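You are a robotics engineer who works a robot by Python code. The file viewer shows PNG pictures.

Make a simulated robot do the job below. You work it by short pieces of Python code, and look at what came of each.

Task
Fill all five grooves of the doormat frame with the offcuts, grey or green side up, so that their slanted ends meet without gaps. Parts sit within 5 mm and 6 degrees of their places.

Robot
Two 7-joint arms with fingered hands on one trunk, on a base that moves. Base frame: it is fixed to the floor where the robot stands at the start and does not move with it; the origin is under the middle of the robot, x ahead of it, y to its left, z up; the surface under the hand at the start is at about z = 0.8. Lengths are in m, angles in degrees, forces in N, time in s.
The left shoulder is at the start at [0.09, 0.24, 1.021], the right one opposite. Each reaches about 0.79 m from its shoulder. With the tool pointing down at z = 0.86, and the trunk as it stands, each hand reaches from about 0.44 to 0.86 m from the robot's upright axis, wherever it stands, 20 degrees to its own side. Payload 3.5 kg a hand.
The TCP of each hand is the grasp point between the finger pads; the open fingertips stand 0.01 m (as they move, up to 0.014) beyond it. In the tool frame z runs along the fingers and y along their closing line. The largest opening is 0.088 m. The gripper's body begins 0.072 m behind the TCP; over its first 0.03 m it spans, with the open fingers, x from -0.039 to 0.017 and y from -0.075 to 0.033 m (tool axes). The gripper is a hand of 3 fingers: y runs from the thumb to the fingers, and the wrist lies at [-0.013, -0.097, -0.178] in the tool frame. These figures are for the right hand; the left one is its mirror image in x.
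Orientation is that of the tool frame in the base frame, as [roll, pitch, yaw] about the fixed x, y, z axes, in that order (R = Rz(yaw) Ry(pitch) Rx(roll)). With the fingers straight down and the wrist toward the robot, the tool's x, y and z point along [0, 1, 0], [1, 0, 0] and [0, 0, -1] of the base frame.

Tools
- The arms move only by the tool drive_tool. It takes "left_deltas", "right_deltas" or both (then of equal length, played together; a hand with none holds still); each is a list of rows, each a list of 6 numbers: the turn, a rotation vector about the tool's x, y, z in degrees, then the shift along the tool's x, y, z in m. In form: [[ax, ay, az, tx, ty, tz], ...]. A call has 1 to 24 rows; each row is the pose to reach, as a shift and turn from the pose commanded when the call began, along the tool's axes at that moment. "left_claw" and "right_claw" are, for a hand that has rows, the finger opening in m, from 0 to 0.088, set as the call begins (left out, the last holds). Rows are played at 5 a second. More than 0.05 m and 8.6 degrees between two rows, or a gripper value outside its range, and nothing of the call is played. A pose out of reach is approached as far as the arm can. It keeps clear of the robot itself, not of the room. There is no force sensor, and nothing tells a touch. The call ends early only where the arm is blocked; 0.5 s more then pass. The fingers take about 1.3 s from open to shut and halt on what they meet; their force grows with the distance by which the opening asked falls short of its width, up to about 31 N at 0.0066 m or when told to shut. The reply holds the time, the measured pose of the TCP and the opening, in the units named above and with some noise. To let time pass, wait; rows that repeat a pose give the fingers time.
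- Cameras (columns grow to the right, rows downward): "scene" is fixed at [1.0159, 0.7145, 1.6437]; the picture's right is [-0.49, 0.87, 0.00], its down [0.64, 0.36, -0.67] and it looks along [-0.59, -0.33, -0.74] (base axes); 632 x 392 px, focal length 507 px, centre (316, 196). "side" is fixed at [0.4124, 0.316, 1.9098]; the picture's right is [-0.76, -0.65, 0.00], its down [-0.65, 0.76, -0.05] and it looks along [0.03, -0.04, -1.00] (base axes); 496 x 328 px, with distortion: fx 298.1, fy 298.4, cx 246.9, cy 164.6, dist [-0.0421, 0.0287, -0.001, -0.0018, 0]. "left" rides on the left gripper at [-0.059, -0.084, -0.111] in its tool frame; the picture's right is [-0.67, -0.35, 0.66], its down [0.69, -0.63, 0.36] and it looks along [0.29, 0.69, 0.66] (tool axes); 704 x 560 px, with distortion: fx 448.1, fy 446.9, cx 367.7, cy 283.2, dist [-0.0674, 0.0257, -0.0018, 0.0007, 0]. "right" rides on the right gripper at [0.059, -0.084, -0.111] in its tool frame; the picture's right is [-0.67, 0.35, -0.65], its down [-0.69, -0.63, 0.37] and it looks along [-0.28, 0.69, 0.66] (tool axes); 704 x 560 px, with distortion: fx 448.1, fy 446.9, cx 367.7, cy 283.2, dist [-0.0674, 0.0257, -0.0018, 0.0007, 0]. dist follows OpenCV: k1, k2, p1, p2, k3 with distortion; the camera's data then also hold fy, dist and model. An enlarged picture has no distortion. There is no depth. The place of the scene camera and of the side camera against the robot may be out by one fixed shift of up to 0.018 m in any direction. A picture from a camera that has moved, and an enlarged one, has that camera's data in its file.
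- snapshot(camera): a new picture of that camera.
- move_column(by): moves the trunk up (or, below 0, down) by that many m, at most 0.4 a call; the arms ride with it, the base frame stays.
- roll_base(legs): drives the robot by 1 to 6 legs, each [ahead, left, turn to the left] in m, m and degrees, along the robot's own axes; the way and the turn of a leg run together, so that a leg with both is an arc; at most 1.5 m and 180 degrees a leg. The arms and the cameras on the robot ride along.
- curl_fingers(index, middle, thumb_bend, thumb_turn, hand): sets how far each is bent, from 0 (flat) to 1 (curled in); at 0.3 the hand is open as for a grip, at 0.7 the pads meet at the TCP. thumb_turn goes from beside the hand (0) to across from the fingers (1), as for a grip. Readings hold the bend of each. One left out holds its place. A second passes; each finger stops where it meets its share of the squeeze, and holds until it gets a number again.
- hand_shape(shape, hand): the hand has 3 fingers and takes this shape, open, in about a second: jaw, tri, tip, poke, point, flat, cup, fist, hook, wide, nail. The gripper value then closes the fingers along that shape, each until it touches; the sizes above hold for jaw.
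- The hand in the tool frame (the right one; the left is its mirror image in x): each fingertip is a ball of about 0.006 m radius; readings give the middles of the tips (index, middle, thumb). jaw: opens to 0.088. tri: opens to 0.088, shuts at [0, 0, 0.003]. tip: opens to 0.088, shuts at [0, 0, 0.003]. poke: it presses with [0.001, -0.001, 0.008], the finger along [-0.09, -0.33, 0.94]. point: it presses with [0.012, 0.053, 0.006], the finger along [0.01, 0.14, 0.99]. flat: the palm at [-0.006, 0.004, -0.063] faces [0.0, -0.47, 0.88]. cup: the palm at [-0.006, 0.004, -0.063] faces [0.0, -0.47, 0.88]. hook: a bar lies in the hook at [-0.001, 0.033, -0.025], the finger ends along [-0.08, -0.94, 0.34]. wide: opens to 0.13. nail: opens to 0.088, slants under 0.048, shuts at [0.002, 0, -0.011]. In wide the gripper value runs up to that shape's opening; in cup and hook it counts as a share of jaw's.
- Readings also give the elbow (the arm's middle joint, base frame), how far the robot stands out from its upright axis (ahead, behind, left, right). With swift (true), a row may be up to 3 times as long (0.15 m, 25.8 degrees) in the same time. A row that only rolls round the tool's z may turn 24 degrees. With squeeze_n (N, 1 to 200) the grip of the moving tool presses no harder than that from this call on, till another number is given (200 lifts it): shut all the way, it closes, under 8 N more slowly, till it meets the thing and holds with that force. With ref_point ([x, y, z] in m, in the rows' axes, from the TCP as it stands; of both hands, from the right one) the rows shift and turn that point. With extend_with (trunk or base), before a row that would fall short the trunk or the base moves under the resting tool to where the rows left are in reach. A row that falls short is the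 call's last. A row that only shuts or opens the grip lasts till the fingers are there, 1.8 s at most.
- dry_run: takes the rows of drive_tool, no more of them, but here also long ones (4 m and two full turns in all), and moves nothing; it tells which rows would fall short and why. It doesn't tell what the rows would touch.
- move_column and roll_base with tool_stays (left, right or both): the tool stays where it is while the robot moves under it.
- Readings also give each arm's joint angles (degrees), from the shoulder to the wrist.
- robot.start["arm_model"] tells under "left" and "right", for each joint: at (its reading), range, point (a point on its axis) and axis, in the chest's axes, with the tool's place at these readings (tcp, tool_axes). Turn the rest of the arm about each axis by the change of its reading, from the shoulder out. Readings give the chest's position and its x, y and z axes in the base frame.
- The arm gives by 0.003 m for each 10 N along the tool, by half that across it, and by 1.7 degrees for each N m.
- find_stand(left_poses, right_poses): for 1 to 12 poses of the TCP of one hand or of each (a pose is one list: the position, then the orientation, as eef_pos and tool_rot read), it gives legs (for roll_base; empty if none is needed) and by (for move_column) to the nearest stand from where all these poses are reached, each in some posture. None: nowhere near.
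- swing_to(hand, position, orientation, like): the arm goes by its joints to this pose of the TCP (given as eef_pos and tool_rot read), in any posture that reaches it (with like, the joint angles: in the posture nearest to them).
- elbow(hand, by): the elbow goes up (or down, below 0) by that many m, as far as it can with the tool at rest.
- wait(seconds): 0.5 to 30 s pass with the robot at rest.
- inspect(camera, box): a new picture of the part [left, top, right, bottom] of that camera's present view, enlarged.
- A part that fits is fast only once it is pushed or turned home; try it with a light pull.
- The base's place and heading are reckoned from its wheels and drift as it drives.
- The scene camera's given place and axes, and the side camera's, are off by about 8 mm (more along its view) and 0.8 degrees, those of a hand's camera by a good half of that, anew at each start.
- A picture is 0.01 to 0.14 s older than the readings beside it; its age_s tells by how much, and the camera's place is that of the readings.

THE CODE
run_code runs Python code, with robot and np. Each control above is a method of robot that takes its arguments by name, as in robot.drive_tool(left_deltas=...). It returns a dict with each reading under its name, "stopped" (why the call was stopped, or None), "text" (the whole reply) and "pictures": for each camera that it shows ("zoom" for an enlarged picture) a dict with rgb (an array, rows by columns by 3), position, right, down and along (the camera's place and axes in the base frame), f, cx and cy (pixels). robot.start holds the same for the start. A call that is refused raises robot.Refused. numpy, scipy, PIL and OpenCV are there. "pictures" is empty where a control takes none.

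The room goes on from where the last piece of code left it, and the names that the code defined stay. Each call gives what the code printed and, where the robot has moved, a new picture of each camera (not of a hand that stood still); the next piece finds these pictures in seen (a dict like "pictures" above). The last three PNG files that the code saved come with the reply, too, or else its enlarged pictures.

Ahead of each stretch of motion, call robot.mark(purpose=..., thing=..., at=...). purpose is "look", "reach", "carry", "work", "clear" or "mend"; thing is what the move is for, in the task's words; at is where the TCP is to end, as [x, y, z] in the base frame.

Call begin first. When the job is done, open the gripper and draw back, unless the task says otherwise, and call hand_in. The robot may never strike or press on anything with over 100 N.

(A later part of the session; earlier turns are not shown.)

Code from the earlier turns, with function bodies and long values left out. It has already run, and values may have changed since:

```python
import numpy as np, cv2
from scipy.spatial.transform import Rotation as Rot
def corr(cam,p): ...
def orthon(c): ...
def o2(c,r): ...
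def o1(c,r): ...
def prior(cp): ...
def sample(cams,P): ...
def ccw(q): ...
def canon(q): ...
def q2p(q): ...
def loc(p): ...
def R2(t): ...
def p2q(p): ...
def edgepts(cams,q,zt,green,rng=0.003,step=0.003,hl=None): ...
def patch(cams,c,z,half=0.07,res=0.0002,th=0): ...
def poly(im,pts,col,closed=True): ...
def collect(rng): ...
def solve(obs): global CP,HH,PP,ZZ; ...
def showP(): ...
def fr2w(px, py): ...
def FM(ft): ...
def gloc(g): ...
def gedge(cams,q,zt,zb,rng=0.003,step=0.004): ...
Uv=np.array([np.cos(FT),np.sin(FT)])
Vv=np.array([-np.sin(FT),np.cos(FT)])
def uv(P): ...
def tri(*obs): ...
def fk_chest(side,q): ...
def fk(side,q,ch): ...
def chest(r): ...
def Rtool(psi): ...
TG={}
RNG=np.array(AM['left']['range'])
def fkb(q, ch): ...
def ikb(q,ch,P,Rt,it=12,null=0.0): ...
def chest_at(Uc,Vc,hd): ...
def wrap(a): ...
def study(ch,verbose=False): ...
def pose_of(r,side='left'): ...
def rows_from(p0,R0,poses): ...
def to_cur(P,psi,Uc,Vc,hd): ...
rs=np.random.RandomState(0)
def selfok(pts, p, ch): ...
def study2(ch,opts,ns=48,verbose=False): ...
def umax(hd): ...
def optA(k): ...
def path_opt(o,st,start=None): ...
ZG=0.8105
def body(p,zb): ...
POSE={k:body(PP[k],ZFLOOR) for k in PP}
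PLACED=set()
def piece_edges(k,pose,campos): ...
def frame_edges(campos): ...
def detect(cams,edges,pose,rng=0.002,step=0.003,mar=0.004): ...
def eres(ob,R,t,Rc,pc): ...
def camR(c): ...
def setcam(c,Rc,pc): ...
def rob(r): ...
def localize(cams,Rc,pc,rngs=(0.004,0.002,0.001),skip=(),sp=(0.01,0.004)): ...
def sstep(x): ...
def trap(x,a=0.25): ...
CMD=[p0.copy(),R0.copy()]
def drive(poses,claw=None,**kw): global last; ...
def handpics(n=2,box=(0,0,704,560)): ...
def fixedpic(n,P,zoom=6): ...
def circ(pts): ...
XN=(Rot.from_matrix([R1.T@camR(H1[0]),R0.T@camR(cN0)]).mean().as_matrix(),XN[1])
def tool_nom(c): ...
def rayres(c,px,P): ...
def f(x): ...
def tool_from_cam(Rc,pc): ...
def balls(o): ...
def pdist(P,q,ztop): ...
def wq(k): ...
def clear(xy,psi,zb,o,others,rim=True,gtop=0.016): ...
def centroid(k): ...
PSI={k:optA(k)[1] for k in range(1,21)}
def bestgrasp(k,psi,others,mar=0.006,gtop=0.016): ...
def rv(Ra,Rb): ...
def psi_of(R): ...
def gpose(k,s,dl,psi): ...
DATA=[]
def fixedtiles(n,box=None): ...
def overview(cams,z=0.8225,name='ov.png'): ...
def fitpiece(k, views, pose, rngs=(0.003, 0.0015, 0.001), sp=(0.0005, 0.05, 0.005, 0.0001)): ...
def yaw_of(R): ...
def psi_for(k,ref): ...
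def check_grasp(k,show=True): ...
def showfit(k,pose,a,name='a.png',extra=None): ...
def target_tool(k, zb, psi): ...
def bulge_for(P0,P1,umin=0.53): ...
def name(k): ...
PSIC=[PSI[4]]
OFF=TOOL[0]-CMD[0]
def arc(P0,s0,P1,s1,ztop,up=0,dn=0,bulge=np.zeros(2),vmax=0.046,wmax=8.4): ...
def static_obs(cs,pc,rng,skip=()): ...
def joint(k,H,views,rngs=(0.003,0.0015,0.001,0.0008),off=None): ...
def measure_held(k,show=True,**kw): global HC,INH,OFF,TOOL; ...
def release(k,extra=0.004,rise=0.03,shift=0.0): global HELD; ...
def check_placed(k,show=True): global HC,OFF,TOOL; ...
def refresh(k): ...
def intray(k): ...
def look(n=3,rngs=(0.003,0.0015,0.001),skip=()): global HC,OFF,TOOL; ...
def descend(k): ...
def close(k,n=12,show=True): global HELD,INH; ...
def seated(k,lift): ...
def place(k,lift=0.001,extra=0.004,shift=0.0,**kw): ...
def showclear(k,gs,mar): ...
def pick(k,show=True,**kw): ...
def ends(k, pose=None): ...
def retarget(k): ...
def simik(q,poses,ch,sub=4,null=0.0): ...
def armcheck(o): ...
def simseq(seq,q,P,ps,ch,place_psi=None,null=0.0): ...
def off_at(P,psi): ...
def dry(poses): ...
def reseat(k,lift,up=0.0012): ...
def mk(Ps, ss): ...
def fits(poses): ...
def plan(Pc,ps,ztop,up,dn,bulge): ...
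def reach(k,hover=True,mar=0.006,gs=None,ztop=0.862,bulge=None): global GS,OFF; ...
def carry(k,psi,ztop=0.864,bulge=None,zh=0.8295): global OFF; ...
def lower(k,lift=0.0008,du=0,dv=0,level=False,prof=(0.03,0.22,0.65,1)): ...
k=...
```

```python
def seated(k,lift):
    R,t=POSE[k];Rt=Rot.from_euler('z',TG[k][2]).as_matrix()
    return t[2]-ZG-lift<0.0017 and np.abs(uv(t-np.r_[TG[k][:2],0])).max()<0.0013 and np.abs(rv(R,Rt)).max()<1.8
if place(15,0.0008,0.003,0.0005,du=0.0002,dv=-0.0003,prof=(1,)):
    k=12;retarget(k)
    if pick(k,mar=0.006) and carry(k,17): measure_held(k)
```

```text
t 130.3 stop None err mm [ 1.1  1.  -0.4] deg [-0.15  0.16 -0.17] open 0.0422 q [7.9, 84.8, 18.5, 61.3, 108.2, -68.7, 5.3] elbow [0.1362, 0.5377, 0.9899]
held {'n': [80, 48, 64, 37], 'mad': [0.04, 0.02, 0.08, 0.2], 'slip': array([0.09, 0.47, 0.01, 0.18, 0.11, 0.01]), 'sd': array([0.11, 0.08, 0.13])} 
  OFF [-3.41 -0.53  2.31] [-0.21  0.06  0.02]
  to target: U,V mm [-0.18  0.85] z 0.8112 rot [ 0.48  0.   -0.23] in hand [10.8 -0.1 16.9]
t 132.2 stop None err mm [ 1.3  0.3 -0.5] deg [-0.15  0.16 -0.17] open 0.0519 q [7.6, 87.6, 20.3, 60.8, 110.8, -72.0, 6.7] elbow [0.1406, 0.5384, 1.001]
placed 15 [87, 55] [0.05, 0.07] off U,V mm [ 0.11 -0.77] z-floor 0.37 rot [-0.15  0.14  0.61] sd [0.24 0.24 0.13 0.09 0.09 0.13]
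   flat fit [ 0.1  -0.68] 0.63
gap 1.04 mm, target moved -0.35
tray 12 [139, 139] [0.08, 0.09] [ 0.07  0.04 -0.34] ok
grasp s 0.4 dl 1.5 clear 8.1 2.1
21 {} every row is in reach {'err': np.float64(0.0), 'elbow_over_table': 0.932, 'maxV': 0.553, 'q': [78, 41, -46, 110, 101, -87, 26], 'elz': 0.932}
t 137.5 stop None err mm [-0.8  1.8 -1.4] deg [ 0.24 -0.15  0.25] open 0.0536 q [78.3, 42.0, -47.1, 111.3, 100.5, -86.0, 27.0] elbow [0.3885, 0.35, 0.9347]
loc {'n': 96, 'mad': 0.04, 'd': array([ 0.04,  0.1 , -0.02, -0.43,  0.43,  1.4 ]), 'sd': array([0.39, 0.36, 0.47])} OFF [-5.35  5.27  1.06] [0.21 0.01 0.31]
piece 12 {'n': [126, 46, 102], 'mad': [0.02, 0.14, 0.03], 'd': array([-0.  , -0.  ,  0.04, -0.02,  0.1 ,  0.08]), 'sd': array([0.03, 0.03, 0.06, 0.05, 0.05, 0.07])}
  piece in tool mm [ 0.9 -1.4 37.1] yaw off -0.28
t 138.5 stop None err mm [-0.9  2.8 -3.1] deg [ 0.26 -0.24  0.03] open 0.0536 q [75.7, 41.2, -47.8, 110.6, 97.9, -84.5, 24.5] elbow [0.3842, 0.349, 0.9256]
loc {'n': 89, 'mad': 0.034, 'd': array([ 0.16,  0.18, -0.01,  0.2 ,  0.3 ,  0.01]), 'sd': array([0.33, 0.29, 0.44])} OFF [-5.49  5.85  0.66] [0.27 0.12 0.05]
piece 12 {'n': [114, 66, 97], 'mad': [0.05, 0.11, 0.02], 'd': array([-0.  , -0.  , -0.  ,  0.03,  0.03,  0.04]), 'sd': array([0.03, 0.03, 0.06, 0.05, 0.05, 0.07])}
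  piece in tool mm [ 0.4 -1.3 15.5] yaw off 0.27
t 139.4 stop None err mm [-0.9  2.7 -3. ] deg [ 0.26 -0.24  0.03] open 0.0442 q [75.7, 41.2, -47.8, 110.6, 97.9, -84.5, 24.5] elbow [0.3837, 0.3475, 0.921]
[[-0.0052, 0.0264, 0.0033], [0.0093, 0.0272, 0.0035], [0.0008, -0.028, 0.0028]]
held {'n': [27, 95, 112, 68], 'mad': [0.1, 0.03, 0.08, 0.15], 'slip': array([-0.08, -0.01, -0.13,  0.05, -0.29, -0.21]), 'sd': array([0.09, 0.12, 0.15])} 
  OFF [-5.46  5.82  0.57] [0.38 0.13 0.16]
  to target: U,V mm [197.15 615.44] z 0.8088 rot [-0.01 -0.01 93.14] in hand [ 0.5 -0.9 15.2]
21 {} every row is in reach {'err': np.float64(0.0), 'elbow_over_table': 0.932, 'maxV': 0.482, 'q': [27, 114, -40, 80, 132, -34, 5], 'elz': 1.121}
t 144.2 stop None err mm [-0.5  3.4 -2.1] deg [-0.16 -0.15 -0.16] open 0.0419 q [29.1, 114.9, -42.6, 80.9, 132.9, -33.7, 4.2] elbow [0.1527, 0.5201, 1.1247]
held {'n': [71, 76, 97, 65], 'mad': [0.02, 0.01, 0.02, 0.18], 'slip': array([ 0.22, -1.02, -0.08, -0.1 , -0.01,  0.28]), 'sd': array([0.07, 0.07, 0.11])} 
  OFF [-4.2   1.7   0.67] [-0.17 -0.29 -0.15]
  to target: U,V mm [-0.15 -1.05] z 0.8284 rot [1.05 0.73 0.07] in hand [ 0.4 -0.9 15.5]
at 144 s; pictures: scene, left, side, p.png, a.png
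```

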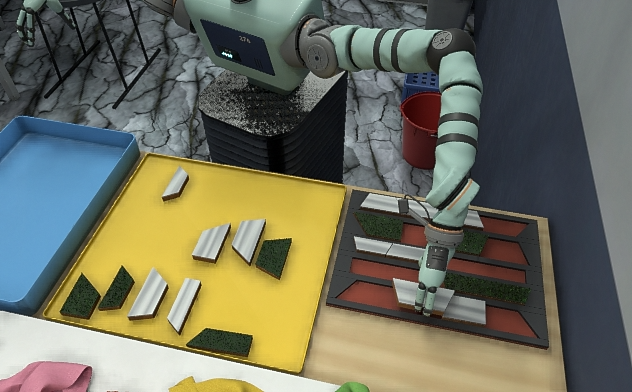

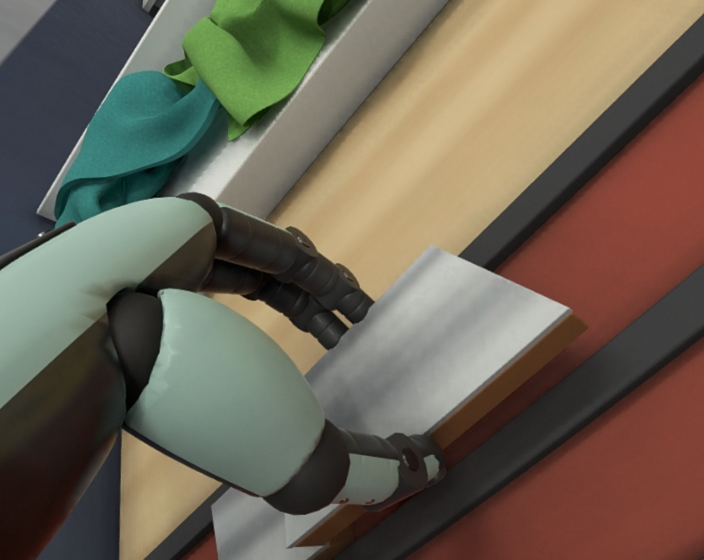

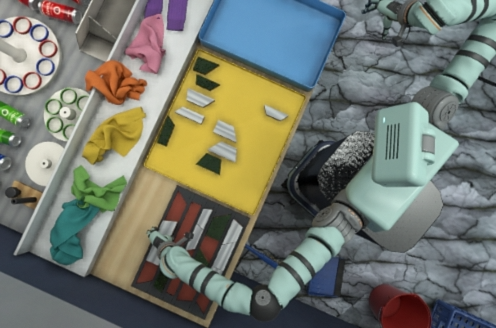

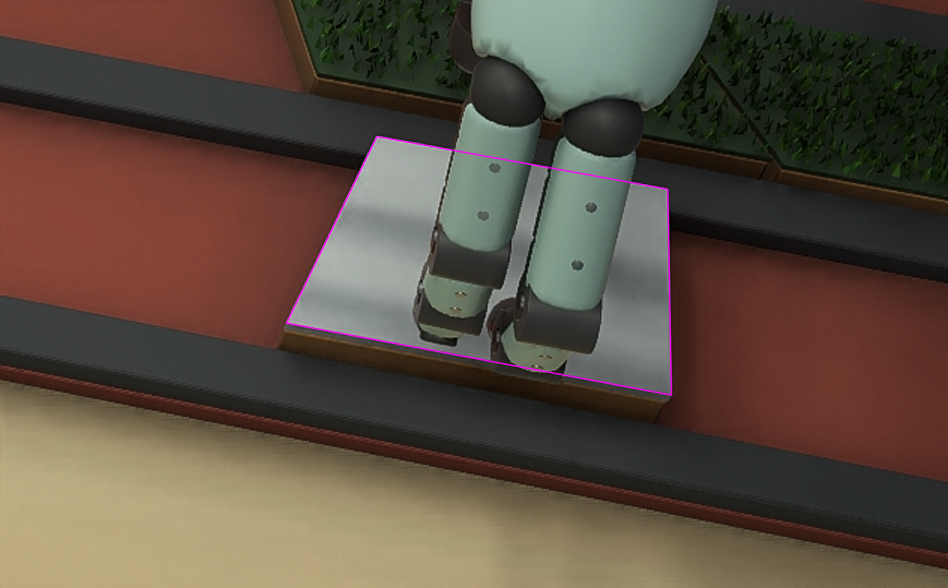

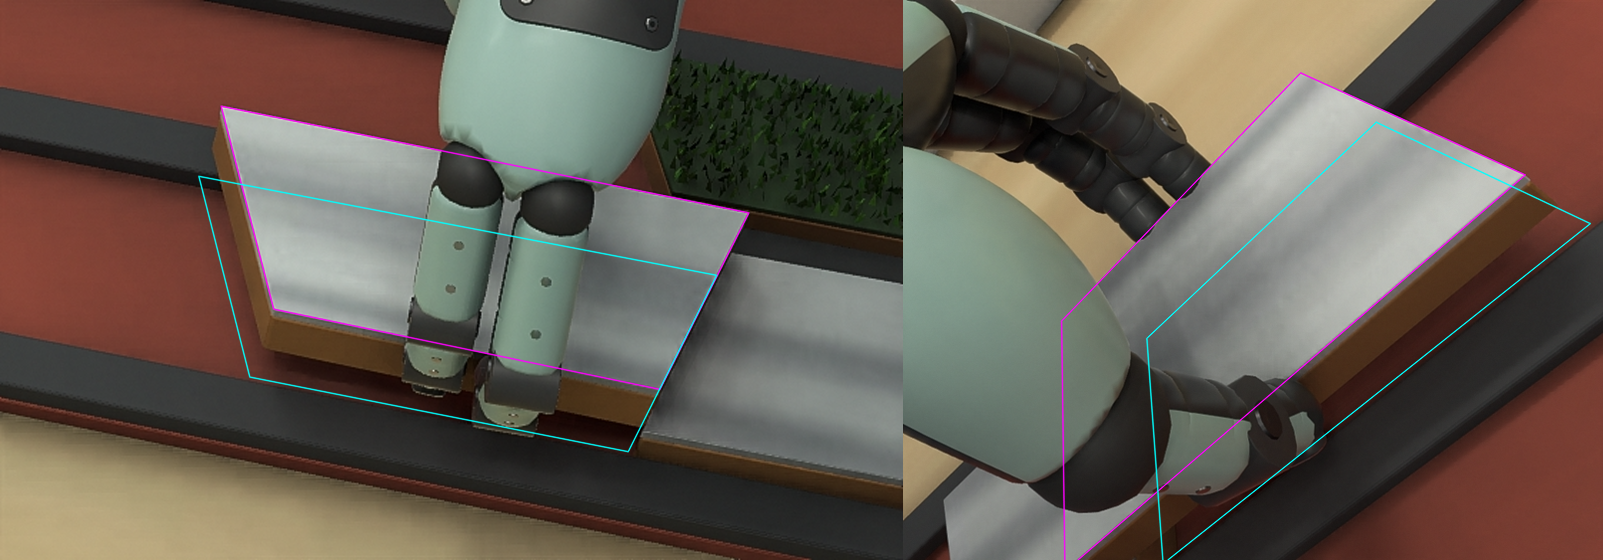

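```python
place(12,0.001,0.004,dv=0.0003)
SC=fixedtiles('scene');SD=fixedtiles('side');overview(SC,z=0.8245,name='ov.png')
for k in POSE:
    pose,info=fitpiece(k,[SC,SD],POSE[k],(0.002,0.001));print(k,k in PLACED,info['n'],info['mad'],info['d'][2:5])
```

```text
t 146.0 stop None err mm [ 0.4  3.  -1.3] deg [-0.07 -0.12 -0.23] open 0.0419 q [28.3, 113.1, -42.4, 81.2, 129.6, -31.8, 5.6] elbow [0.1538, 0.5207, 1.1145]
held {'n': [59, 92, 100, 65], 'mad': [0.02, 0.01, 0.02, 0.2], 'slip': array([-0.2 ,  0.24, -0.07,  0.06,  0.14,  0.15]), 'sd': array([0.06, 0.07, 0.08])} 
  OFF [-3.44  0.67  0.96] [-0.1  -0.26 -0.19]
  to target: U,V mm [-0.56  0.83] z 0.8116 rot [ 0.69  0.82 -0.03] in hand [ 0.4 -0.8 15.7]
t 147.8 stop None err mm [-1.5  0.7 -1.6] deg [-0.07 -0.12 -0.23] open 0.0523 q [29.6, 116.4, -42.2, 81.5, 133.7, -34.9, 5.0] elbow [0.1506, 0.5171, 1.1303]
placed 12 [117, 76] [0.02, 0.13] off U,V mm [-0.14 -1.81] z-floor 0.08 rot [ 0.08  0.07 -0.34] sd [0.22 0.18 0.12 0.08 0.08 0.13]
   flat fit [-0.17 -1.83] -0.29
1 False [127, 49] [0.09, 0.09] [ 0.04  0.07 -0.14]
2 True [70, 1] [0.02, 0.18] [-0.08  0.22  0.12]
3 False [125, 100] [0.05, 0.09] [ 0.02  0.02 -0.04]
4 True [51, 29] [0.08, 0.12] [-0.21 -0.08  0.27]
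5 True [59] [0.07] [-0.   -0.05  0.04]
6 True [41] [0.01] [0.14 0.05 0.07]
7 False [130, 133] [0.02, 0.02] [-0.04 -0.04 -0.23]
8 True [45, 134] [0.03, 0.09] [ 0.03 -0.05  0.13]
9 True [50] [0.06] [-0.76 -0.73 -0.34]
10 True [89, 89] [0.1, 0.21] [0.15 0.03 0.1 ]
11 False [103, 105] [0.07, 0.09] [ 0.02 -0.01 -0.17]
12 True [116, 76] [0.02, 0.1] [ 0.01 -0.01 -0.01]
13 False [120, 121] [0.05, 0.09] [ 0.01  0.1  -0.08]
14 True [105, 116] [0.04, 0.16] [-0.15  0.04  0.1 ]
15 True [107, 49] [0.06, 0.14] [-0.07  0.07 -0.05]
16 True [73, 98] [0.08, 0.17] [ 0.1  -0.11 -0.08]
17 False [121, 121] [0.06, 0.1] [ 0.1  -0.01 -0.1 ]
18 False [126, 126] [0.02, 0.09] [ 0.    0.09 -0.16]
19 False [109, 63] [0.09, 0.17] [0.05 0.03 0.02]
20 False [115, 74] [0.07, 0.09] [ 0.07 -0.03  0.05]
at 148 s; pictures: scene, left, side, a.png, p.png, ov.png
```

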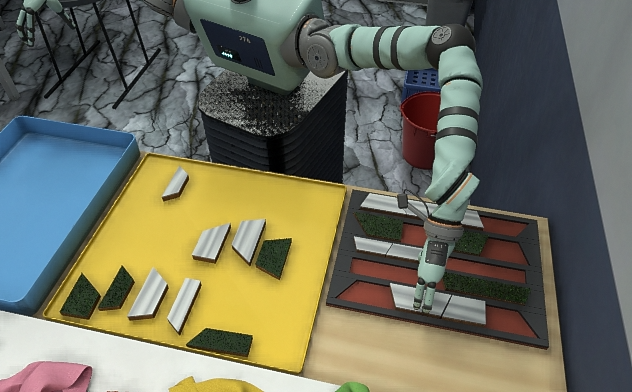

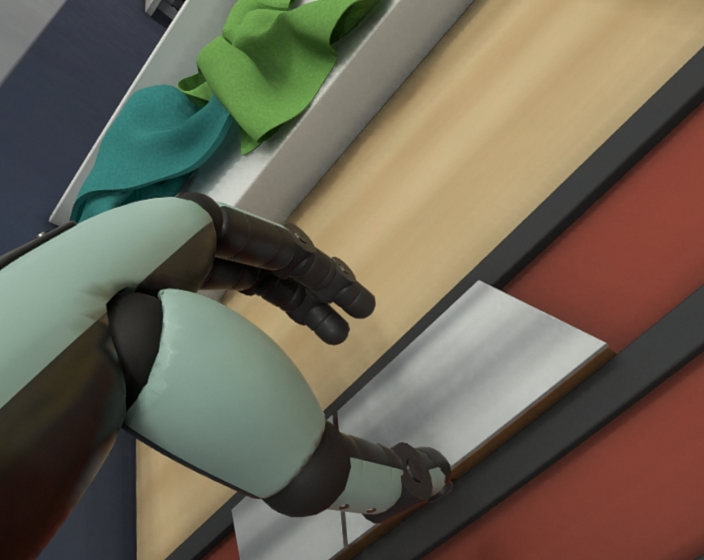

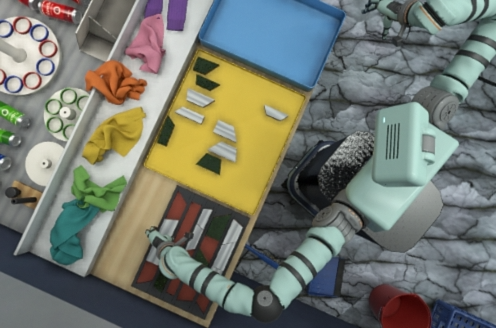

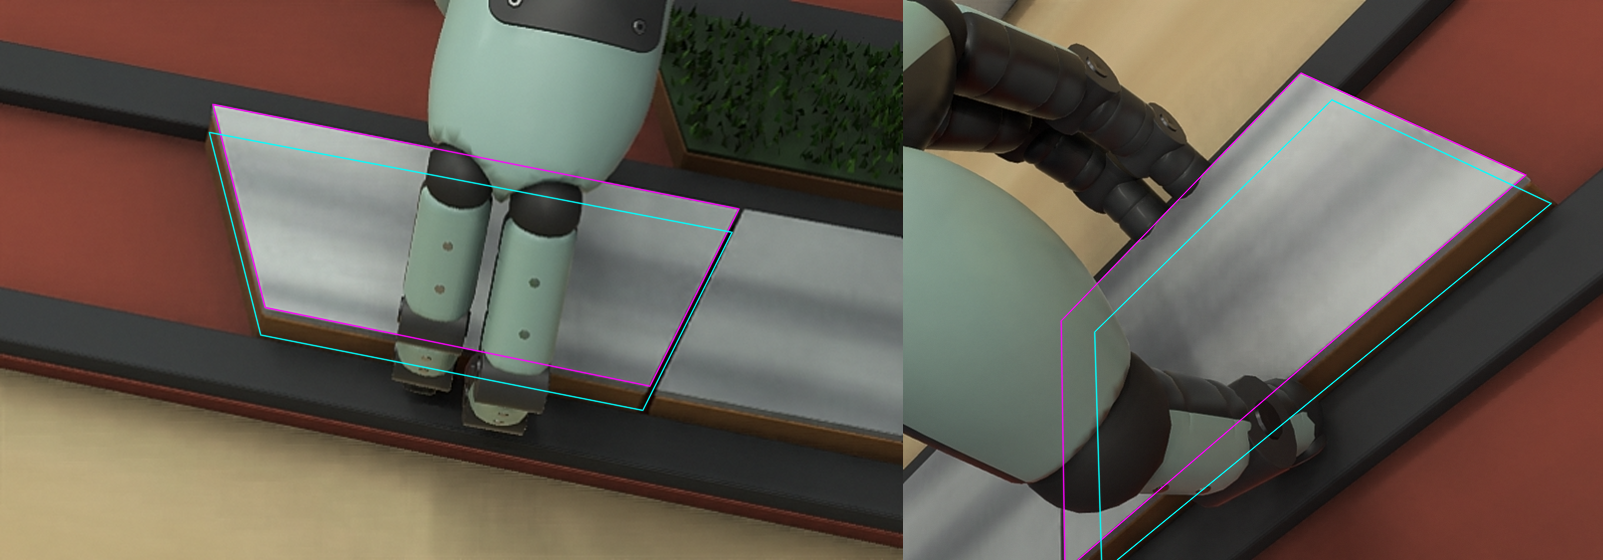

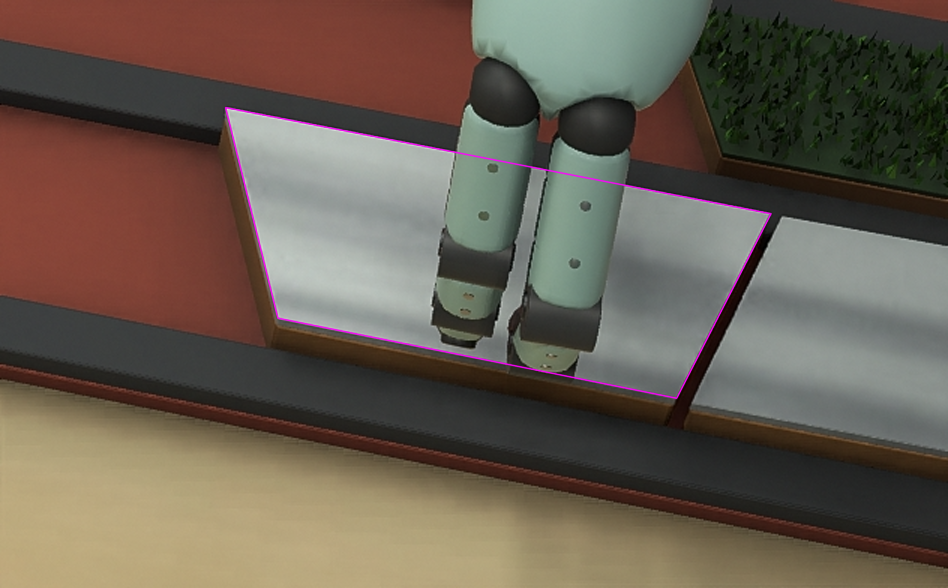

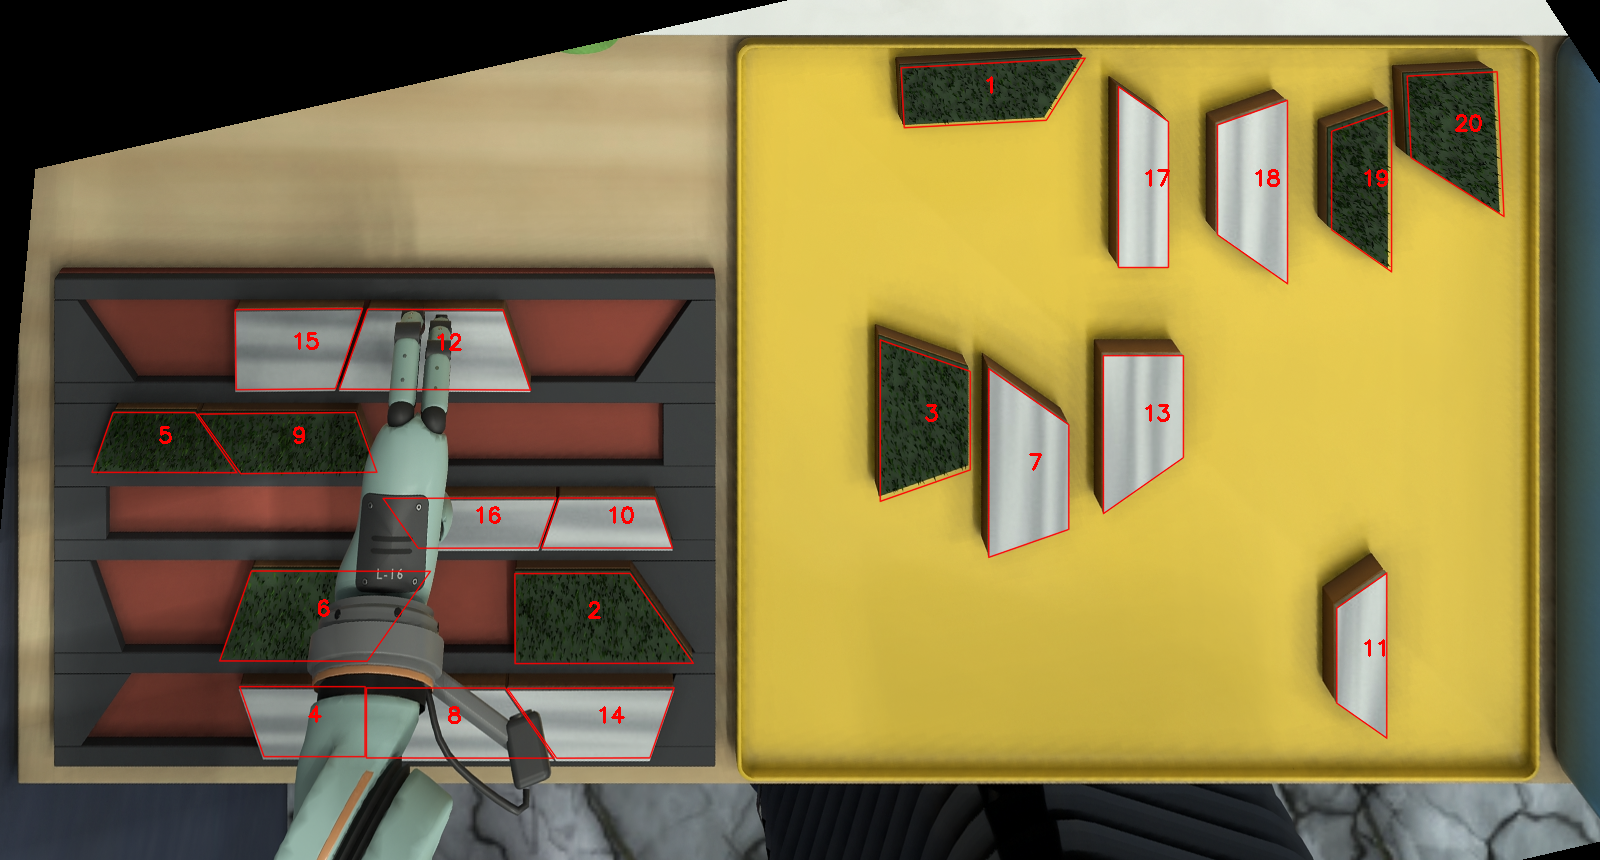

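```python
def coarse(P0,s0,legs,n=4):
    out=[]
    for P1,s1 in legs:
        bg=bulge_for(P0,P1)
        for h in np.arange(0,n+1)/n:
            out.append((np.r_[P0[:2]+h*(P1-P0)[:2]+4*h*(1-h)*bg,0.862],s0+(s1-s0)*h))
        out.append((P1,s1));P0,s0=P1,s1
    return out
def legs_for(k,a,b): return [(gpose(k,0,0,a),a),(np.r_[TG[k][:2],0.827],b)]
for k,a,b in[(11,-73,-163),(11,107,17),(7,-73,-163),(7,107,17),(1,20,197),(1,20,-163),(3,-73,-163),(3,107,17)]:
    L=coarse(CMD[0],PSIC[0],legs_for(k,a,b),6)
    r=robot.dry_run(left_deltas=rows_from(*CMD,[(p,Rtool(s)) for p,s in L]));print(k,a,b,r['text'].split('\n')[0][:200])
print(last['text'])
chN=chest(last)
study2(chN,[(11,-73,-163),(11,107,17),(7,-73,-163),(7,107,17),(1,20,197),(3,-73,-163)],ns=300,verbose=True);
```

```text
11 -73 -163 left hand would fall short: row 12, 13, 14, 15, 16 (row 12: joint 5 at its end (1 is at the shoulder); short by 0.031 m and 4.0 degrees; another posture of the arm reaches the last pose; with extend_w
11 107 17 left hand would fall short: row 6, 7, 8, 9, 10, 11, 12 (row 6: joint 3, 7 at its end (1 is at the shoulder); short by 0.097 m and 16.0 degrees; another posture of the arm reaches the last pose; with e
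7 -73 -163 left hand would fall short: row 12, 13, 14, 15, 16 (row 12: joint 5 at its end (1 is at the shoulder); short by 0.034 m and 12.0 degrees; the last pose is in reach with the trunk moved by -0.05 m; wit
7 107 17 left hand would fall short: row 7, 8, 9, 10 (row 7: joint 3, 7 at its end (1 is at the shoulder); short by 0.051 m and 13.0 degrees; another posture of the arm reaches the last pose; with extend_with 
1 20 197 left hand would fall short: row 13, 14, 15, 16 (row 13: joint 3, 7 at its end (1 is at the shoulder); short by 0.014 m and 8.0 degrees; another posture of the arm reaches the last pose; with extend_wi
1 20 -163 left hand would fall short: row 13, 14, 15, 16 (row 13: joint 5 at its end (1 is at the shoulder); short by 0.006 m and 4.0 degrees; another posture of the arm reaches the last pose; with extend_with 
3 -73 -163 left hand would fall short: row 11, 12, 13, 14, 15, 16 (row 11: joint 5 at its end (1 is at the shoulder); short by 0.035 m and 7.0 degrees; another posture of the arm reaches the last pose; with exte
3 107 17 left hand would fall short: row 7, 8, 9, 10 (row 7: joint 2, 7 at its end (1 is at the shoulder); short by 0.033 m and 10.0 degrees; another posture of the arm reaches the last pose; with extend_with 
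time_s: 147.8
left_eef_pos: [0.4958, 0.6422, 0.8548]
left_tool_rot: [179.9, 0.1, 106.7]
left_opening: 0.0523
left_shape: jaw
left_bend: [0.47, 0.47, 0.45, 1.0]
left_fingertips: [[-0.005, 0.0315, 0.0029], [0.0105, 0.0324, 0.0038], [0.0011, -0.0326, 0.0031]]
left_joint angles: [29.6, 116.4, -42.2, 81.5, 133.7, -34.9, 5.0]
left_elbow: [0.1506, 0.5171, 1.1303]
right_eef_pos: [0.4213, -0.2993, 1.0527]
right_tool_rot: [-179.9, -0.1, 74.9]
right_opening: 0.0874
right_shape: jaw
right_bend: [0.3, 0.3, 0.3, 0.97]
right_fingertips: [[0.005, 0.049, 0.0028], [-0.0082, 0.0502, 0.0032], [-0.0003, -0.0497, 0.0008]]
right_joint angles: [143.4, 108.1, -85.7, 134.5, -122.6, 113.1, -147.5]
right_elbow: [0.1665, -0.5125, 1.1455]
left joints allow a turn about the tool's z of: [70.0, 0.0]
trunk travel left (down, up): [-0.114, 0.341]
robot x, y, heading: [-0.0007, 0.0046, 0.3]
stands out: [0.552, 0.239, 0.677, 0.581]
chest position: [0.0634, 0.0011, 1.0261]
chest axes: [[0.9532, -0.0002, -0.3022], [0.0, 1.0, -0.0005], [0.3022, 0.0005, 0.9532]]
11 -73 -163 pick ok
      20 [  66.   48.  -38.  117. -131.   89.  152.] [  89.   89. -106.   41. -120.  141.  -74.] [0.9  1.06]
      6 [ 144.   50. -140.  117.    9.    7.   98.] [  93.   89. -114.   40. -114.  139.  -73.] [1.22 1.07]
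11 107 17 pick ok
7 -73 -163 pick ok
7 107 17 pick ok
      17 [ 108.   63.  -96.   99. -142.  137.  -67.] [  86.  111.  -91.   98. -106.   39. -155.] [1.09 1.11]
1 20 197 pick ok
      27 [ 109.   63. -108.   63. -109.   51. -140.] [ 104.   82. -114.   56. -107.  137.  -47.] [1.08 1.08]
3 -73 -163 pick ok
at 148 s; pictures: scene, side
```

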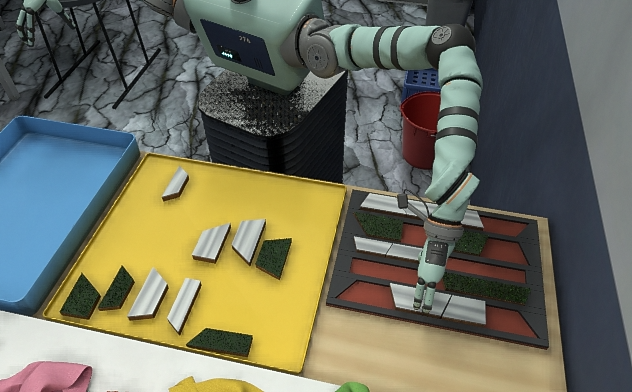

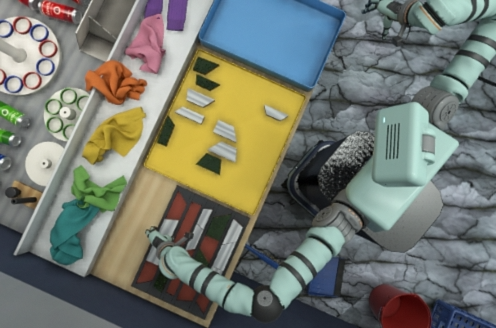

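```python
def family(P,psi,ch,sel,ns=400):
    q=rs.uniform(RNG[:,0]+10,RNG[:,1]-10,(ns,7));q,e,pts=ikb(q,ch,np.tile(P,(ns,1)),np.tile(Rtool(psi),(ns,1,1)),50)
    ok=(e<0.0005)&sel(q);q,pts=q[ok],pts[ok];o=np.argsort(pts[:,3,2]);return q[o],pts[o]
def margin(q): return np.minimum(q-RNG[:,0],RNG[:,1]-q).min(-1)
def simlegs(q,P,ps,legs,ch,null=0.0):
    # q (N,7), ch batch or single; returns worst error, worst margin, lowest elbow over the table and the end postures
    res=[]
    for B,b in legs:
        Ps,ss=arc(P,ps,B,b,0.863,up=1,dn=1,bulge=bulge_for(P,B));E=0;M=999;EL=9;SO=True
        for p,s in zip(Ps,ss):
            q,e,pts=ikb(q,ch,np.tile(p,(len(q),1)),np.tile(Rtool(s),(len(q),1,1)),6,null)
            E=np.maximum(E,e);M=np.minimum(M,margin(q));EL=np.minimum(EL,np.where(uv(pts[:,3])[:,0]>0.31,pts[:,3,2],9))
        res.append((E,M,EL,q.copy(),pts));P,ps=B,b
    return res
G11=gpose(11,0,0,-73)+[0,0,0.07]
qs,pts=family(G11,-73,chN,lambda q:(q[:,5]>0)&(q[:,0]>0));idx=np.linspace(0,len(qs)-1,14).astype(int);qs,pts=qs[idx],pts[idx]
r=simlegs(qs,G11,-73,legs_for(11,-73,-163),chN)
for i in range(len(qs)): print(np.round(qs[i]),np.round(pts[i,3],2),'| err %.0f margin %.0f %.0f elb %.2f'%(max(r[0][0][i],r[1][0][i])*1e3,r[0][1][i],r[1][1][i],min(r[0][2][i],r[1][2][i])),np.round(r[1][3][i]))
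```

```text
[ 62.  13.  -4. 116. 162. 164.  93.] [0.35 0.25 0.83] | err 448 margin 2 0 elb 0.78 [ 100.   59. -147.    9.  144.  164. -172.]
[ 62.  14.  -4. 116. 164. 163.  94.] [0.35 0.25 0.83] | err 448 margin 1 0 elb 0.78 [ 100.   59. -147.    9.  144.  164. -172.]
[  64.   26.  -13.  116. -164.  135.  124.] [0.36 0.3  0.85] | err 3 margin 0 0 elb 0.81 [  76.   90.  -81.   41. -141.  153.  -82.]
[  64.   26.  -13.  116. -164.  135.  124.] [0.36 0.3  0.85] | err 3 margin 0 0 elb 0.81 [  76.   90.  -81.   41. -141.  153.  -82.]
[  64.   26.  -13.  116. -163.  134.  125.] [0.36 0.31 0.85] | err 3 margin 0 0 elb 0.81 [  76.   90.  -81.   41. -141.  153.  -82.]
[  66.   34.  -19.  117. -150.  122.  135.] [0.36 0.34 0.88] | err 2 margin 11 0 elb 0.83 [  76.   90.  -81.   41. -140.  153.  -82.]
[  69.   41.  -25.  117. -139.  110.  144.] [0.37 0.36 0.9 ] | err 1 margin 21 0 elb 0.86 [  77.   90.  -81.   41. -140.  152.  -81.]
[  73.   47.  -31.  117. -130.  101.  150.] [0.37 0.38 0.93] | err 0 margin 22 1 elb 0.89 [  77.   90.  -82.   41. -139.  152.  -81.]
[  81.   57.  -44.  117. -117.   84.  158.] [0.37 0.41 0.99] | err 0 margin 14 3 elb 0.95 [  79.   90.  -86.   41. -136.  150.  -80.]
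[  96.   65.  -65.  118. -102.   65.  164.] [0.36 0.42 1.06] | err 0 margin 5 6 elb 1.02 [  85.   90.  -97.   41. -127.  145.  -77.]
[105.  68. -76. 118. -96.  57. 166.] [0.36 0.42 1.09] | err 0 margin 2 3 elb 1.06 [  89.   90. -104.   41. -122.  142.  -75.]
[117.  68. -92. 118. -87.  47. 166.] [0.35 0.41 1.13] | err 3 margin 0 1 elb 1.07 [  94.   89. -115.   40. -114.  139.  -73.]
[ 134.   66. -112.  118.  -71.   33.  162.] [0.34 0.39 1.18] | err 0 margin 0 3 elb 1.08 [ 100.   87. -129.   40. -103.  134.  -72.]
[ 157.   50. -145.  117.    8.   18.  101.] [0.31 0.3  1.27] | err 14 margin 3 0 elb 1.08 [ 106.   85. -143.   40.  -91.  129.  -71.]
at 148 s; pictures: none, as the robot has not moved
```

```python
def P6(P,psi): return list(map(float,P))+[180.0,0.0,float(wrap(psi+90))]
lp=[P6(gpose(20,0,0,-70),-70),P6(np.r_[TG[13][:2],0.827],-163),P6(np.r_[TG[17][:2],0.827],-163),P6(gpose(19,0,0,-73),-73),P6(np.r_[TG[18][:2],0.827],-163),P6(gpose(1,0,0,20),20)]
print(robot.find_stand(left_poses=lp)['text']);print(robot.find_stand(left_poses=lp+[P6(gpose(11,0,0,-73),-73)])['text'])
OB=[(11,-73,-163),(7,-73,-163),(1,20,197),(20,-70,-163),(17,-73,-163),(3,-73,-163),(18,-73,-163),(13,-73,-163),(19,-73,17)]
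for hd in(-5,3,10,17):
    for Vc in(0.01,0.035,0.06):
        st=(round(float(umax(hd)),3),Vc,hd);r=study2(chest_at(*st),OB,ns=200);print(st,' '.join('%d:%d'%(o[0],v) for o,v in r.items()))
```

```text
legs: [[0.225, 0.15, 0.0]]
by: 0.0
legs: [[0.225, 0.15, 0.0]]
by: 0.0
(0.116, 0.01, -5) 11:-1 7:15 1:17 20:13 17:31 3:19 18:15 13:-1 19:18
(0.116, 0.035, -5) 11:-1 7:15 1:20 20:13 17:28 3:18 18:12 13:-1 19:15
(0.116, 0.06, -5) 11:0 7:15 1:21 20:14 17:26 3:17 18:10 13:19 19:13
(0.124, 0.01, 3) 11:-1 7:15 1:23 20:22 17:31 3:23 18:18 13:-1 19:19
(0.124, 0.035, 3) 11:-1 7:15 1:25 20:23 17:32 3:22 18:16 13:-1 19:17
(0.124, 0.06, 3) 11:-1 7:16 1:26 20:25 17:33 3:21 18:14 13:23 19:14
(0.125, 0.01, 10) 11:9 7:20 1:28 20:20 17:28 3:28 18:25 13:-1 19:22
(0.125, 0.035, 10) 11:8 7:21 1:29 20:-1 17:29 3:28 18:23 13:-1 19:19
(0.125, 0.06, 10) 11:8 7:22 1:30 20:-1 17:30 3:27 18:22 13:19 19:17
(0.128, 0.01, 17) 11:15 7:26 1:30 20:-1 17:29 3:29 18:32 13:-1 19:24
(0.128, 0.035, 17) 11:-1 7:27 1:31 20:-1 17:30 3:29 18:32 13:-1 19:21
(0.128, 0.06, 17) 11:-1 7:28 1:31 20:-1 17:31 3:30 18:32 13:-1 19:13
at 148 s; pictures: scene, side
```

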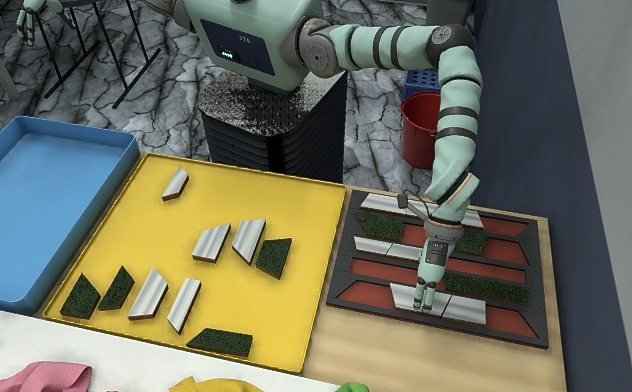

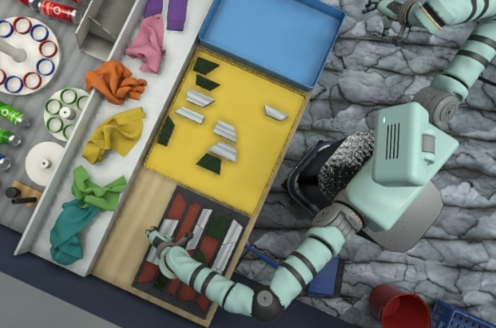

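```python
def swingsim(qa,qb,ch,n=13):
    t=np.linspace(0,1,n)[:,None];q=np.array(qa)+(np.array(qb)-np.array(qa))*t;p,R,pts,_=fkb(q,ch)
    for i in range(n):
        cam=p[i]+R[i]@XN[1];print(np.round(np.r_[uv(p[i]),p[i,2]],3),'zaxis',np.round(R[i][:,2],2),'cam',np.round(np.r_[uv(cam),cam[2]],2),'wrist',np.round(np.r_[uv(pts[i,5]),pts[i,5,2]],2),'elbow',np.round(np.r_[uv(pts[i,3]),pts[i,3,2]],2))
up=[(CMD[0]+np.array([0,0,z]),CMD[1]) for z in(0.02,0.05,0.07)]
qa=simik(last['left_joint angles'],up,chN)[-1][0]
G11=gpose(11,0,0,-73)+[0,0,0.10]
qs,pts=family(G11,-73,chN,lambda q:(q[:,5]>0)&(q[:,0]>0)&(q[:,4]<0));idx=np.linspace(0,len(qs)-1,12).astype(int);qs,pts=qs[idx],pts[idx]
r=simlegs(qs,G11,-73,legs_for(11,-73,-163),chN)
for i in range(len(qs)): print(np.round(qs[i]),np.round(pts[i,3],2),'| err %.0f margin %.0f %.0f elb %.2f'%(max(r[0][0][i],r[1][0][i])*1e3,r[0][1][i],r[1][1][i],min(r[0][2][i],r[1][2][i])),np.round(r[0][3][i]))
i=np.argmin(abs(pts[:,3,2]-1.0));swingsim(qa,qs[i],chN)
Ps,ss=arc(gpose(11,0,0,-73),-73,np.r_[TG[11][:2],0.845],-163,0.863,1.5,1.5)
for x in simik(r[0][3][i],[(p,Rtool(s)) for p,s in zip(Ps,ss)],chN): print(np.round(x[0]),round(x[1]*1e3,1),np.round(x[2][3],2))
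```

```text
[  69.   26.  -12.  115. -164.  140.  123.] [0.37 0.3  0.87] | err 3 margin 0 0 elb 0.81 [  54.   25.  -16.  117. -164.  125.  123.]
[  69.   26.  -12.  115. -164.  140.  123.] [0.37 0.3  0.87] | err 3 margin 0 0 elb 0.81 [  54.   25.  -16.  117. -164.  125.  123.]
[  69.   28.  -13.  115. -161.  137.  126.] [0.38 0.31 0.88] | err 3 margin 0 0 elb 0.81 [  54.   25.  -16.  117. -164.  125.  123.]
[  71.   34.  -17.  115. -150.  126.  135.] [0.38 0.33 0.89] | err 2 margin 10 0 elb 0.83 [  56.   31.  -21.  117. -154.  115.  132.]
[  74.   42.  -24.  116. -137.  113.  144.] [0.38 0.36 0.92] | err 0 margin 21 0 elb 0.86 [  60.   39.  -28.  117. -143.  103.  142.]
[  79.   51.  -34.  116. -124.   98.  153.] [0.38 0.39 0.97] | err 0 margin 19 1 elb 0.91 [  66.   49.  -39.  117. -131.   88.  152.]
[  82.   55.  -39.  116. -118.   91.  156.] [0.37 0.4  0.99] | err 0 margin 16 2 elb 0.93 [  70.   53.  -45.  118. -125.   81.  156.]
[  91.   62.  -52.  117. -107.   77.  161.] [0.37 0.41 1.04] | err 0 margin 9 5 elb 0.98 [  80.   60.  -58.  118. -116.   67.  163.]
[101.  67. -66. 117. -98.  66. 163.] [0.36 0.42 1.08] | err 0 margin 4 5 elb 1.03 [  91.   63.  -72.  118. -109.   56.  168.]
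[117.  69. -86. 117. -86.  53. 164.] [0.35 0.41 1.13] | err 2 margin 0 1 elb 1.07 [108.  65. -93. 118. -98.  41. 172.]
[ 139.   67. -113.  117.  -65.   36.  157.] [0.33 0.39 1.2 ] | err 0 margin 3 5 elb 1.08 [ 132.   59. -123.  118.  -74.   18.  169.]
[ 160.   53. -144.  116.   -5.   23.  112.] [0.3  0.31 1.27] | err 2 margin 5 0 elb 1.08 [ 143.   51. -139.  117.   -3.    7.  110.]
[0.663 0.468 0.926] zaxis [-0. -0. -1.] cam [0.58 0.41 1.04] wrist [0.57 0.48 1.1 ] elbow [0.29 0.44 1.15]
[0.704 0.448 0.917] zaxis [ 0.16  0.06 -0.99] cam [0.6  0.39 1.01] wrist [0.58 0.46 1.08] elbow [0.3  0.45 1.13]
[0.743 0.403 0.922] zaxis [ 0.36  0.06 -0.93] cam [0.62 0.35 1.  ] wrist [0.59 0.43 1.05] elbow [0.31 0.45 1.1 ]
[0.77  0.333 0.94 ] zaxis [ 0.55 -0.04 -0.83] cam [0.63 0.3  0.99] wrist [0.6  0.39 1.03] elbow [0.32 0.45 1.08]
[0.772 0.246 0.965] zaxis [ 0.67 -0.22 -0.71] cam [0.62 0.25 1.  ] wrist [0.61 0.35 1.02] elbow [0.34 0.45 1.06]
[0.745 0.154 0.989] zaxis [ 0.66 -0.46 -0.59] cam [0.6 0.2 1. ] wrist [0.61 0.3  1.02] elbow [0.36 0.44 1.04]
[0.692 0.071 1.004] zaxis [ 0.52 -0.66 -0.54] cam [0.57 0.16 1.01] wrist [0.61 0.26 1.02] elbow [0.38 0.42 1.02]
[0.625 0.008 1.004] zaxis [ 0.29 -0.78 -0.56] cam [0.54 0.13 1.01] wrist [0.6  0.21 1.02] elbow [0.39 0.41 1.01]
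[ 0.558 -0.033  0.99 ] zaxis [ 0.06 -0.75 -0.66] cam [0.51 0.11 1.01] wrist [0.59 0.16 1.03] elbow [0.41 0.39 1.  ]
[ 0.506 -0.055  0.966] zaxis [-0.1  -0.6  -0.79] cam [0.49 0.09 1.02] wrist [0.57 0.12 1.05] elbow [0.43 0.36 0.99]
[ 0.477 -0.066  0.941] zaxis [-0.15 -0.38 -0.91] cam [0.46 0.06 1.02] wrist [0.55 0.08 1.06] elbow [0.45 0.33 0.99]
[ 0.469 -0.074  0.925] zaxis [-0.1  -0.16 -0.98] cam [0.44 0.03 1.03] wrist [0.52 0.04 1.08] elbow [0.46 0.31 0.99]
[ 0.475 -0.087  0.924] zaxis [ 0. -0. -1.] cam [ 0.42 -0.    1.04] wrist [0.49 0.01 1.1 ] elbow [0.47 0.27 0.99]
[  72.   53.  -44.  118. -124.   83.  156.] 0.0 [0.36 0.41 0.94]
[  73.   54.  -43.  118. -123.   84.  156.] 0.0 [0.36 0.41 0.95]
[  73.   56.  -41.  118. -119.   84.  152.] 0.0 [0.35 0.42 0.95]
[  70.   60.  -39.  119. -113.   84.  144.] 0.0 [0.34 0.44 0.96]
[  66.   67.  -35.  118. -105.   85.  131.] 0.0 [0.31 0.46 0.97]
[ 62.  73. -32. 116. -96.  87. 116.] 0.0 [0.28 0.49 0.98]
[ 58.  79. -30. 114. -90.  92.  99.] 0.0 [0.26 0.5  0.99]
[ 54.  85. -29. 110. -85.  97.  82.] 0.0 [0.24 0.51 1.01]
[ 52.  90. -30. 105. -83. 104.  65.] 0.0 [0.22 0.52 1.03]
[ 52.  94. -33. 100. -85. 112.  48.] 0.0 [0.21 0.52 1.05]
[ 53.  97. -37.  94. -89. 122.  29.] 0.0 [0.2  0.52 1.06]
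[ 55.  99. -42.  88. -98. 132.  10.] 0.0 [0.2  0.52 1.07]
[  60.   99.  -49.   81. -109.  143.  -11.] 0.0 [0.2  0.52 1.07]
[  67.   99.  -59.   73. -122.  153.  -34.] 0.0 [0.21 0.52 1.07]
[  76.   98.  -71.   64. -135.  161.  -57.] 0.0 [0.21 0.52 1.08]
[  83.   96.  -83.   54. -143.  163.  -75.] 0.0 [0.23 0.51 1.08]
[  85.   94.  -87.   46. -145.  161.  -84.] 0.0 [0.24 0.51 1.07]
[  84.   92.  -88.   42. -144.  159.  -87.] 0.0 [0.25 0.51 1.06]
[  82.   91.  -86.   41. -143.  157.  -86.] 0.0 [0.25 0.51 1.06]
[  81.   91.  -85.   41. -143.  156.  -85.] 0.0 [0.25 0.51 1.06]
at 148 s; pictures: none, as the robot has not moved
```

```python
X=np.array([np.r_[1,d[2][:2]-[0.45,0.4]] for d in DATA]);Y=np.array([d[4]-d[2] for d in DATA]);WN=np.linalg.lstsq(X,Y,rcond=None)[0];print(WN*1e3,np.std(Y-X@WN,0)*1e3)
Y2=np.array([d[4]-d[0] for d in DATA]);W2=np.linalg.lstsq(X,Y2,rcond=None)[0];print(W2*1e3,np.std(Y2-X@W2,0)*1e3)
def wn(P): return np.r_[1,P[:2]-[0.45,0.4]]@WN
k=11;retarget(k);refresh(k);PSI[k]=psi_for(k,-73);GS=(0.0005,0.0)
G=gpose(k,*GS,PSI[k]);Pc=G-wn(G)+[0,0,0.068]
qs,pts=family(Pc,PSI[k],chN,lambda q:(q[:,5]>0)&(q[:,0]>0)&(q[:,4]<0));qb=qs[np.argmin(abs(pts[:,3,2]-1.025))];print(qb)
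robot.mark(purpose='reach',thing=name(k),at=list(map(float,G-wn(G))))
drive([(CMD[0]+np.array([0,0,z]),CMD[1]) for z in(0.018,0.04)],0.042)
r=robot.swing_to(hand='left',position=list(map(float,Pc)),orientation=[180.0,0.0,float(wrap(PSI[k]+90))],like=list(map(float,qb)));last=r;print(r['text'])
```

```text
[[-3.6408 -0.0459  2.3294]
 [-6.5295 -1.7412  0.9017]
 [ 1.4278 -7.5272  0.1953]] [0.5794 0.64   0.6163]
[[-3.8243  2.263   0.929 ]
 [-6.7113 -0.411  -0.5865]
 [ 0.9405 -6.801   1.5917]] [0.7472 0.6017 0.4839]
gap 1.11 mm, target moved -0.06
tray 11 [103, 104] [0.05, 0.1] [ 0.03 -0.07 -0.18] ok
[  89.658    61.6909  -56.9615  116.6805 -108.2284   71.8645  161.9846]
t 148.7 stop None err mm [ 0.3  1.  -2.2] deg [-0.16 -0.15 -0.23] open 0.0389 q [31.8, 119.6, -41.2, 80.3, 138.2, -40.8, 5.0] elbow [0.1468, 0.5088, 1.1465]
time_s: 153.6
left_eef_pos: [0.4842, 0.0538, 0.8894]
left_tool_rot: [-180.0, 0.3, 17.2]
left_opening: 0.0418
left_shape: jaw
left_bend: [0.51, 0.51, 0.52, 1.0]
left_fingertips: [[-0.0045, 0.0267, 0.0031], [0.0097, 0.027, 0.0021], [-0.0001, -0.0285, 0.003]]
left_joint angles: [89.2, 61.7, -55.4, 117.6, -109.0, 73.4, 162.5]
left_elbow: [0.3633, 0.4169, 1.0226]
right_eef_pos: [0.4208, -0.3003, 1.052]
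right_tool_rot: [-179.9, -0.1, 74.9]
right_opening: 0.0874
right_shape: jaw
right_bend: [0.3, 0.3, 0.3, 0.97]
right_fingertips: [[0.005, 0.049, 0.0028], [-0.0082, 0.0502, 0.0032], [-0.0003, -0.0497, 0.0008]]
right_joint angles: [144.2, 108.2, -86.1, 134.5, -122.6, 113.4, -147.7]
right_elbow: [0.1638, -0.5118, 1.145]
trunk travel left (down, up): [-0.114, 0.341]
robot x, y, heading: [-0.0007, 0.0046, 0.3]
stands out: [0.529, 0.239, 0.481, 0.582]
chest position: [0.0654, -0.0013, 1.0244]
chest axes: [[0.9526, 0.0002, -0.3042], [0.0, 1.0, 0.0005], [0.3042, -0.0005, 0.9526]]
at 154 s; pictures: scene, left, side, 1111_zoom.png, 1112_zoom.png
```

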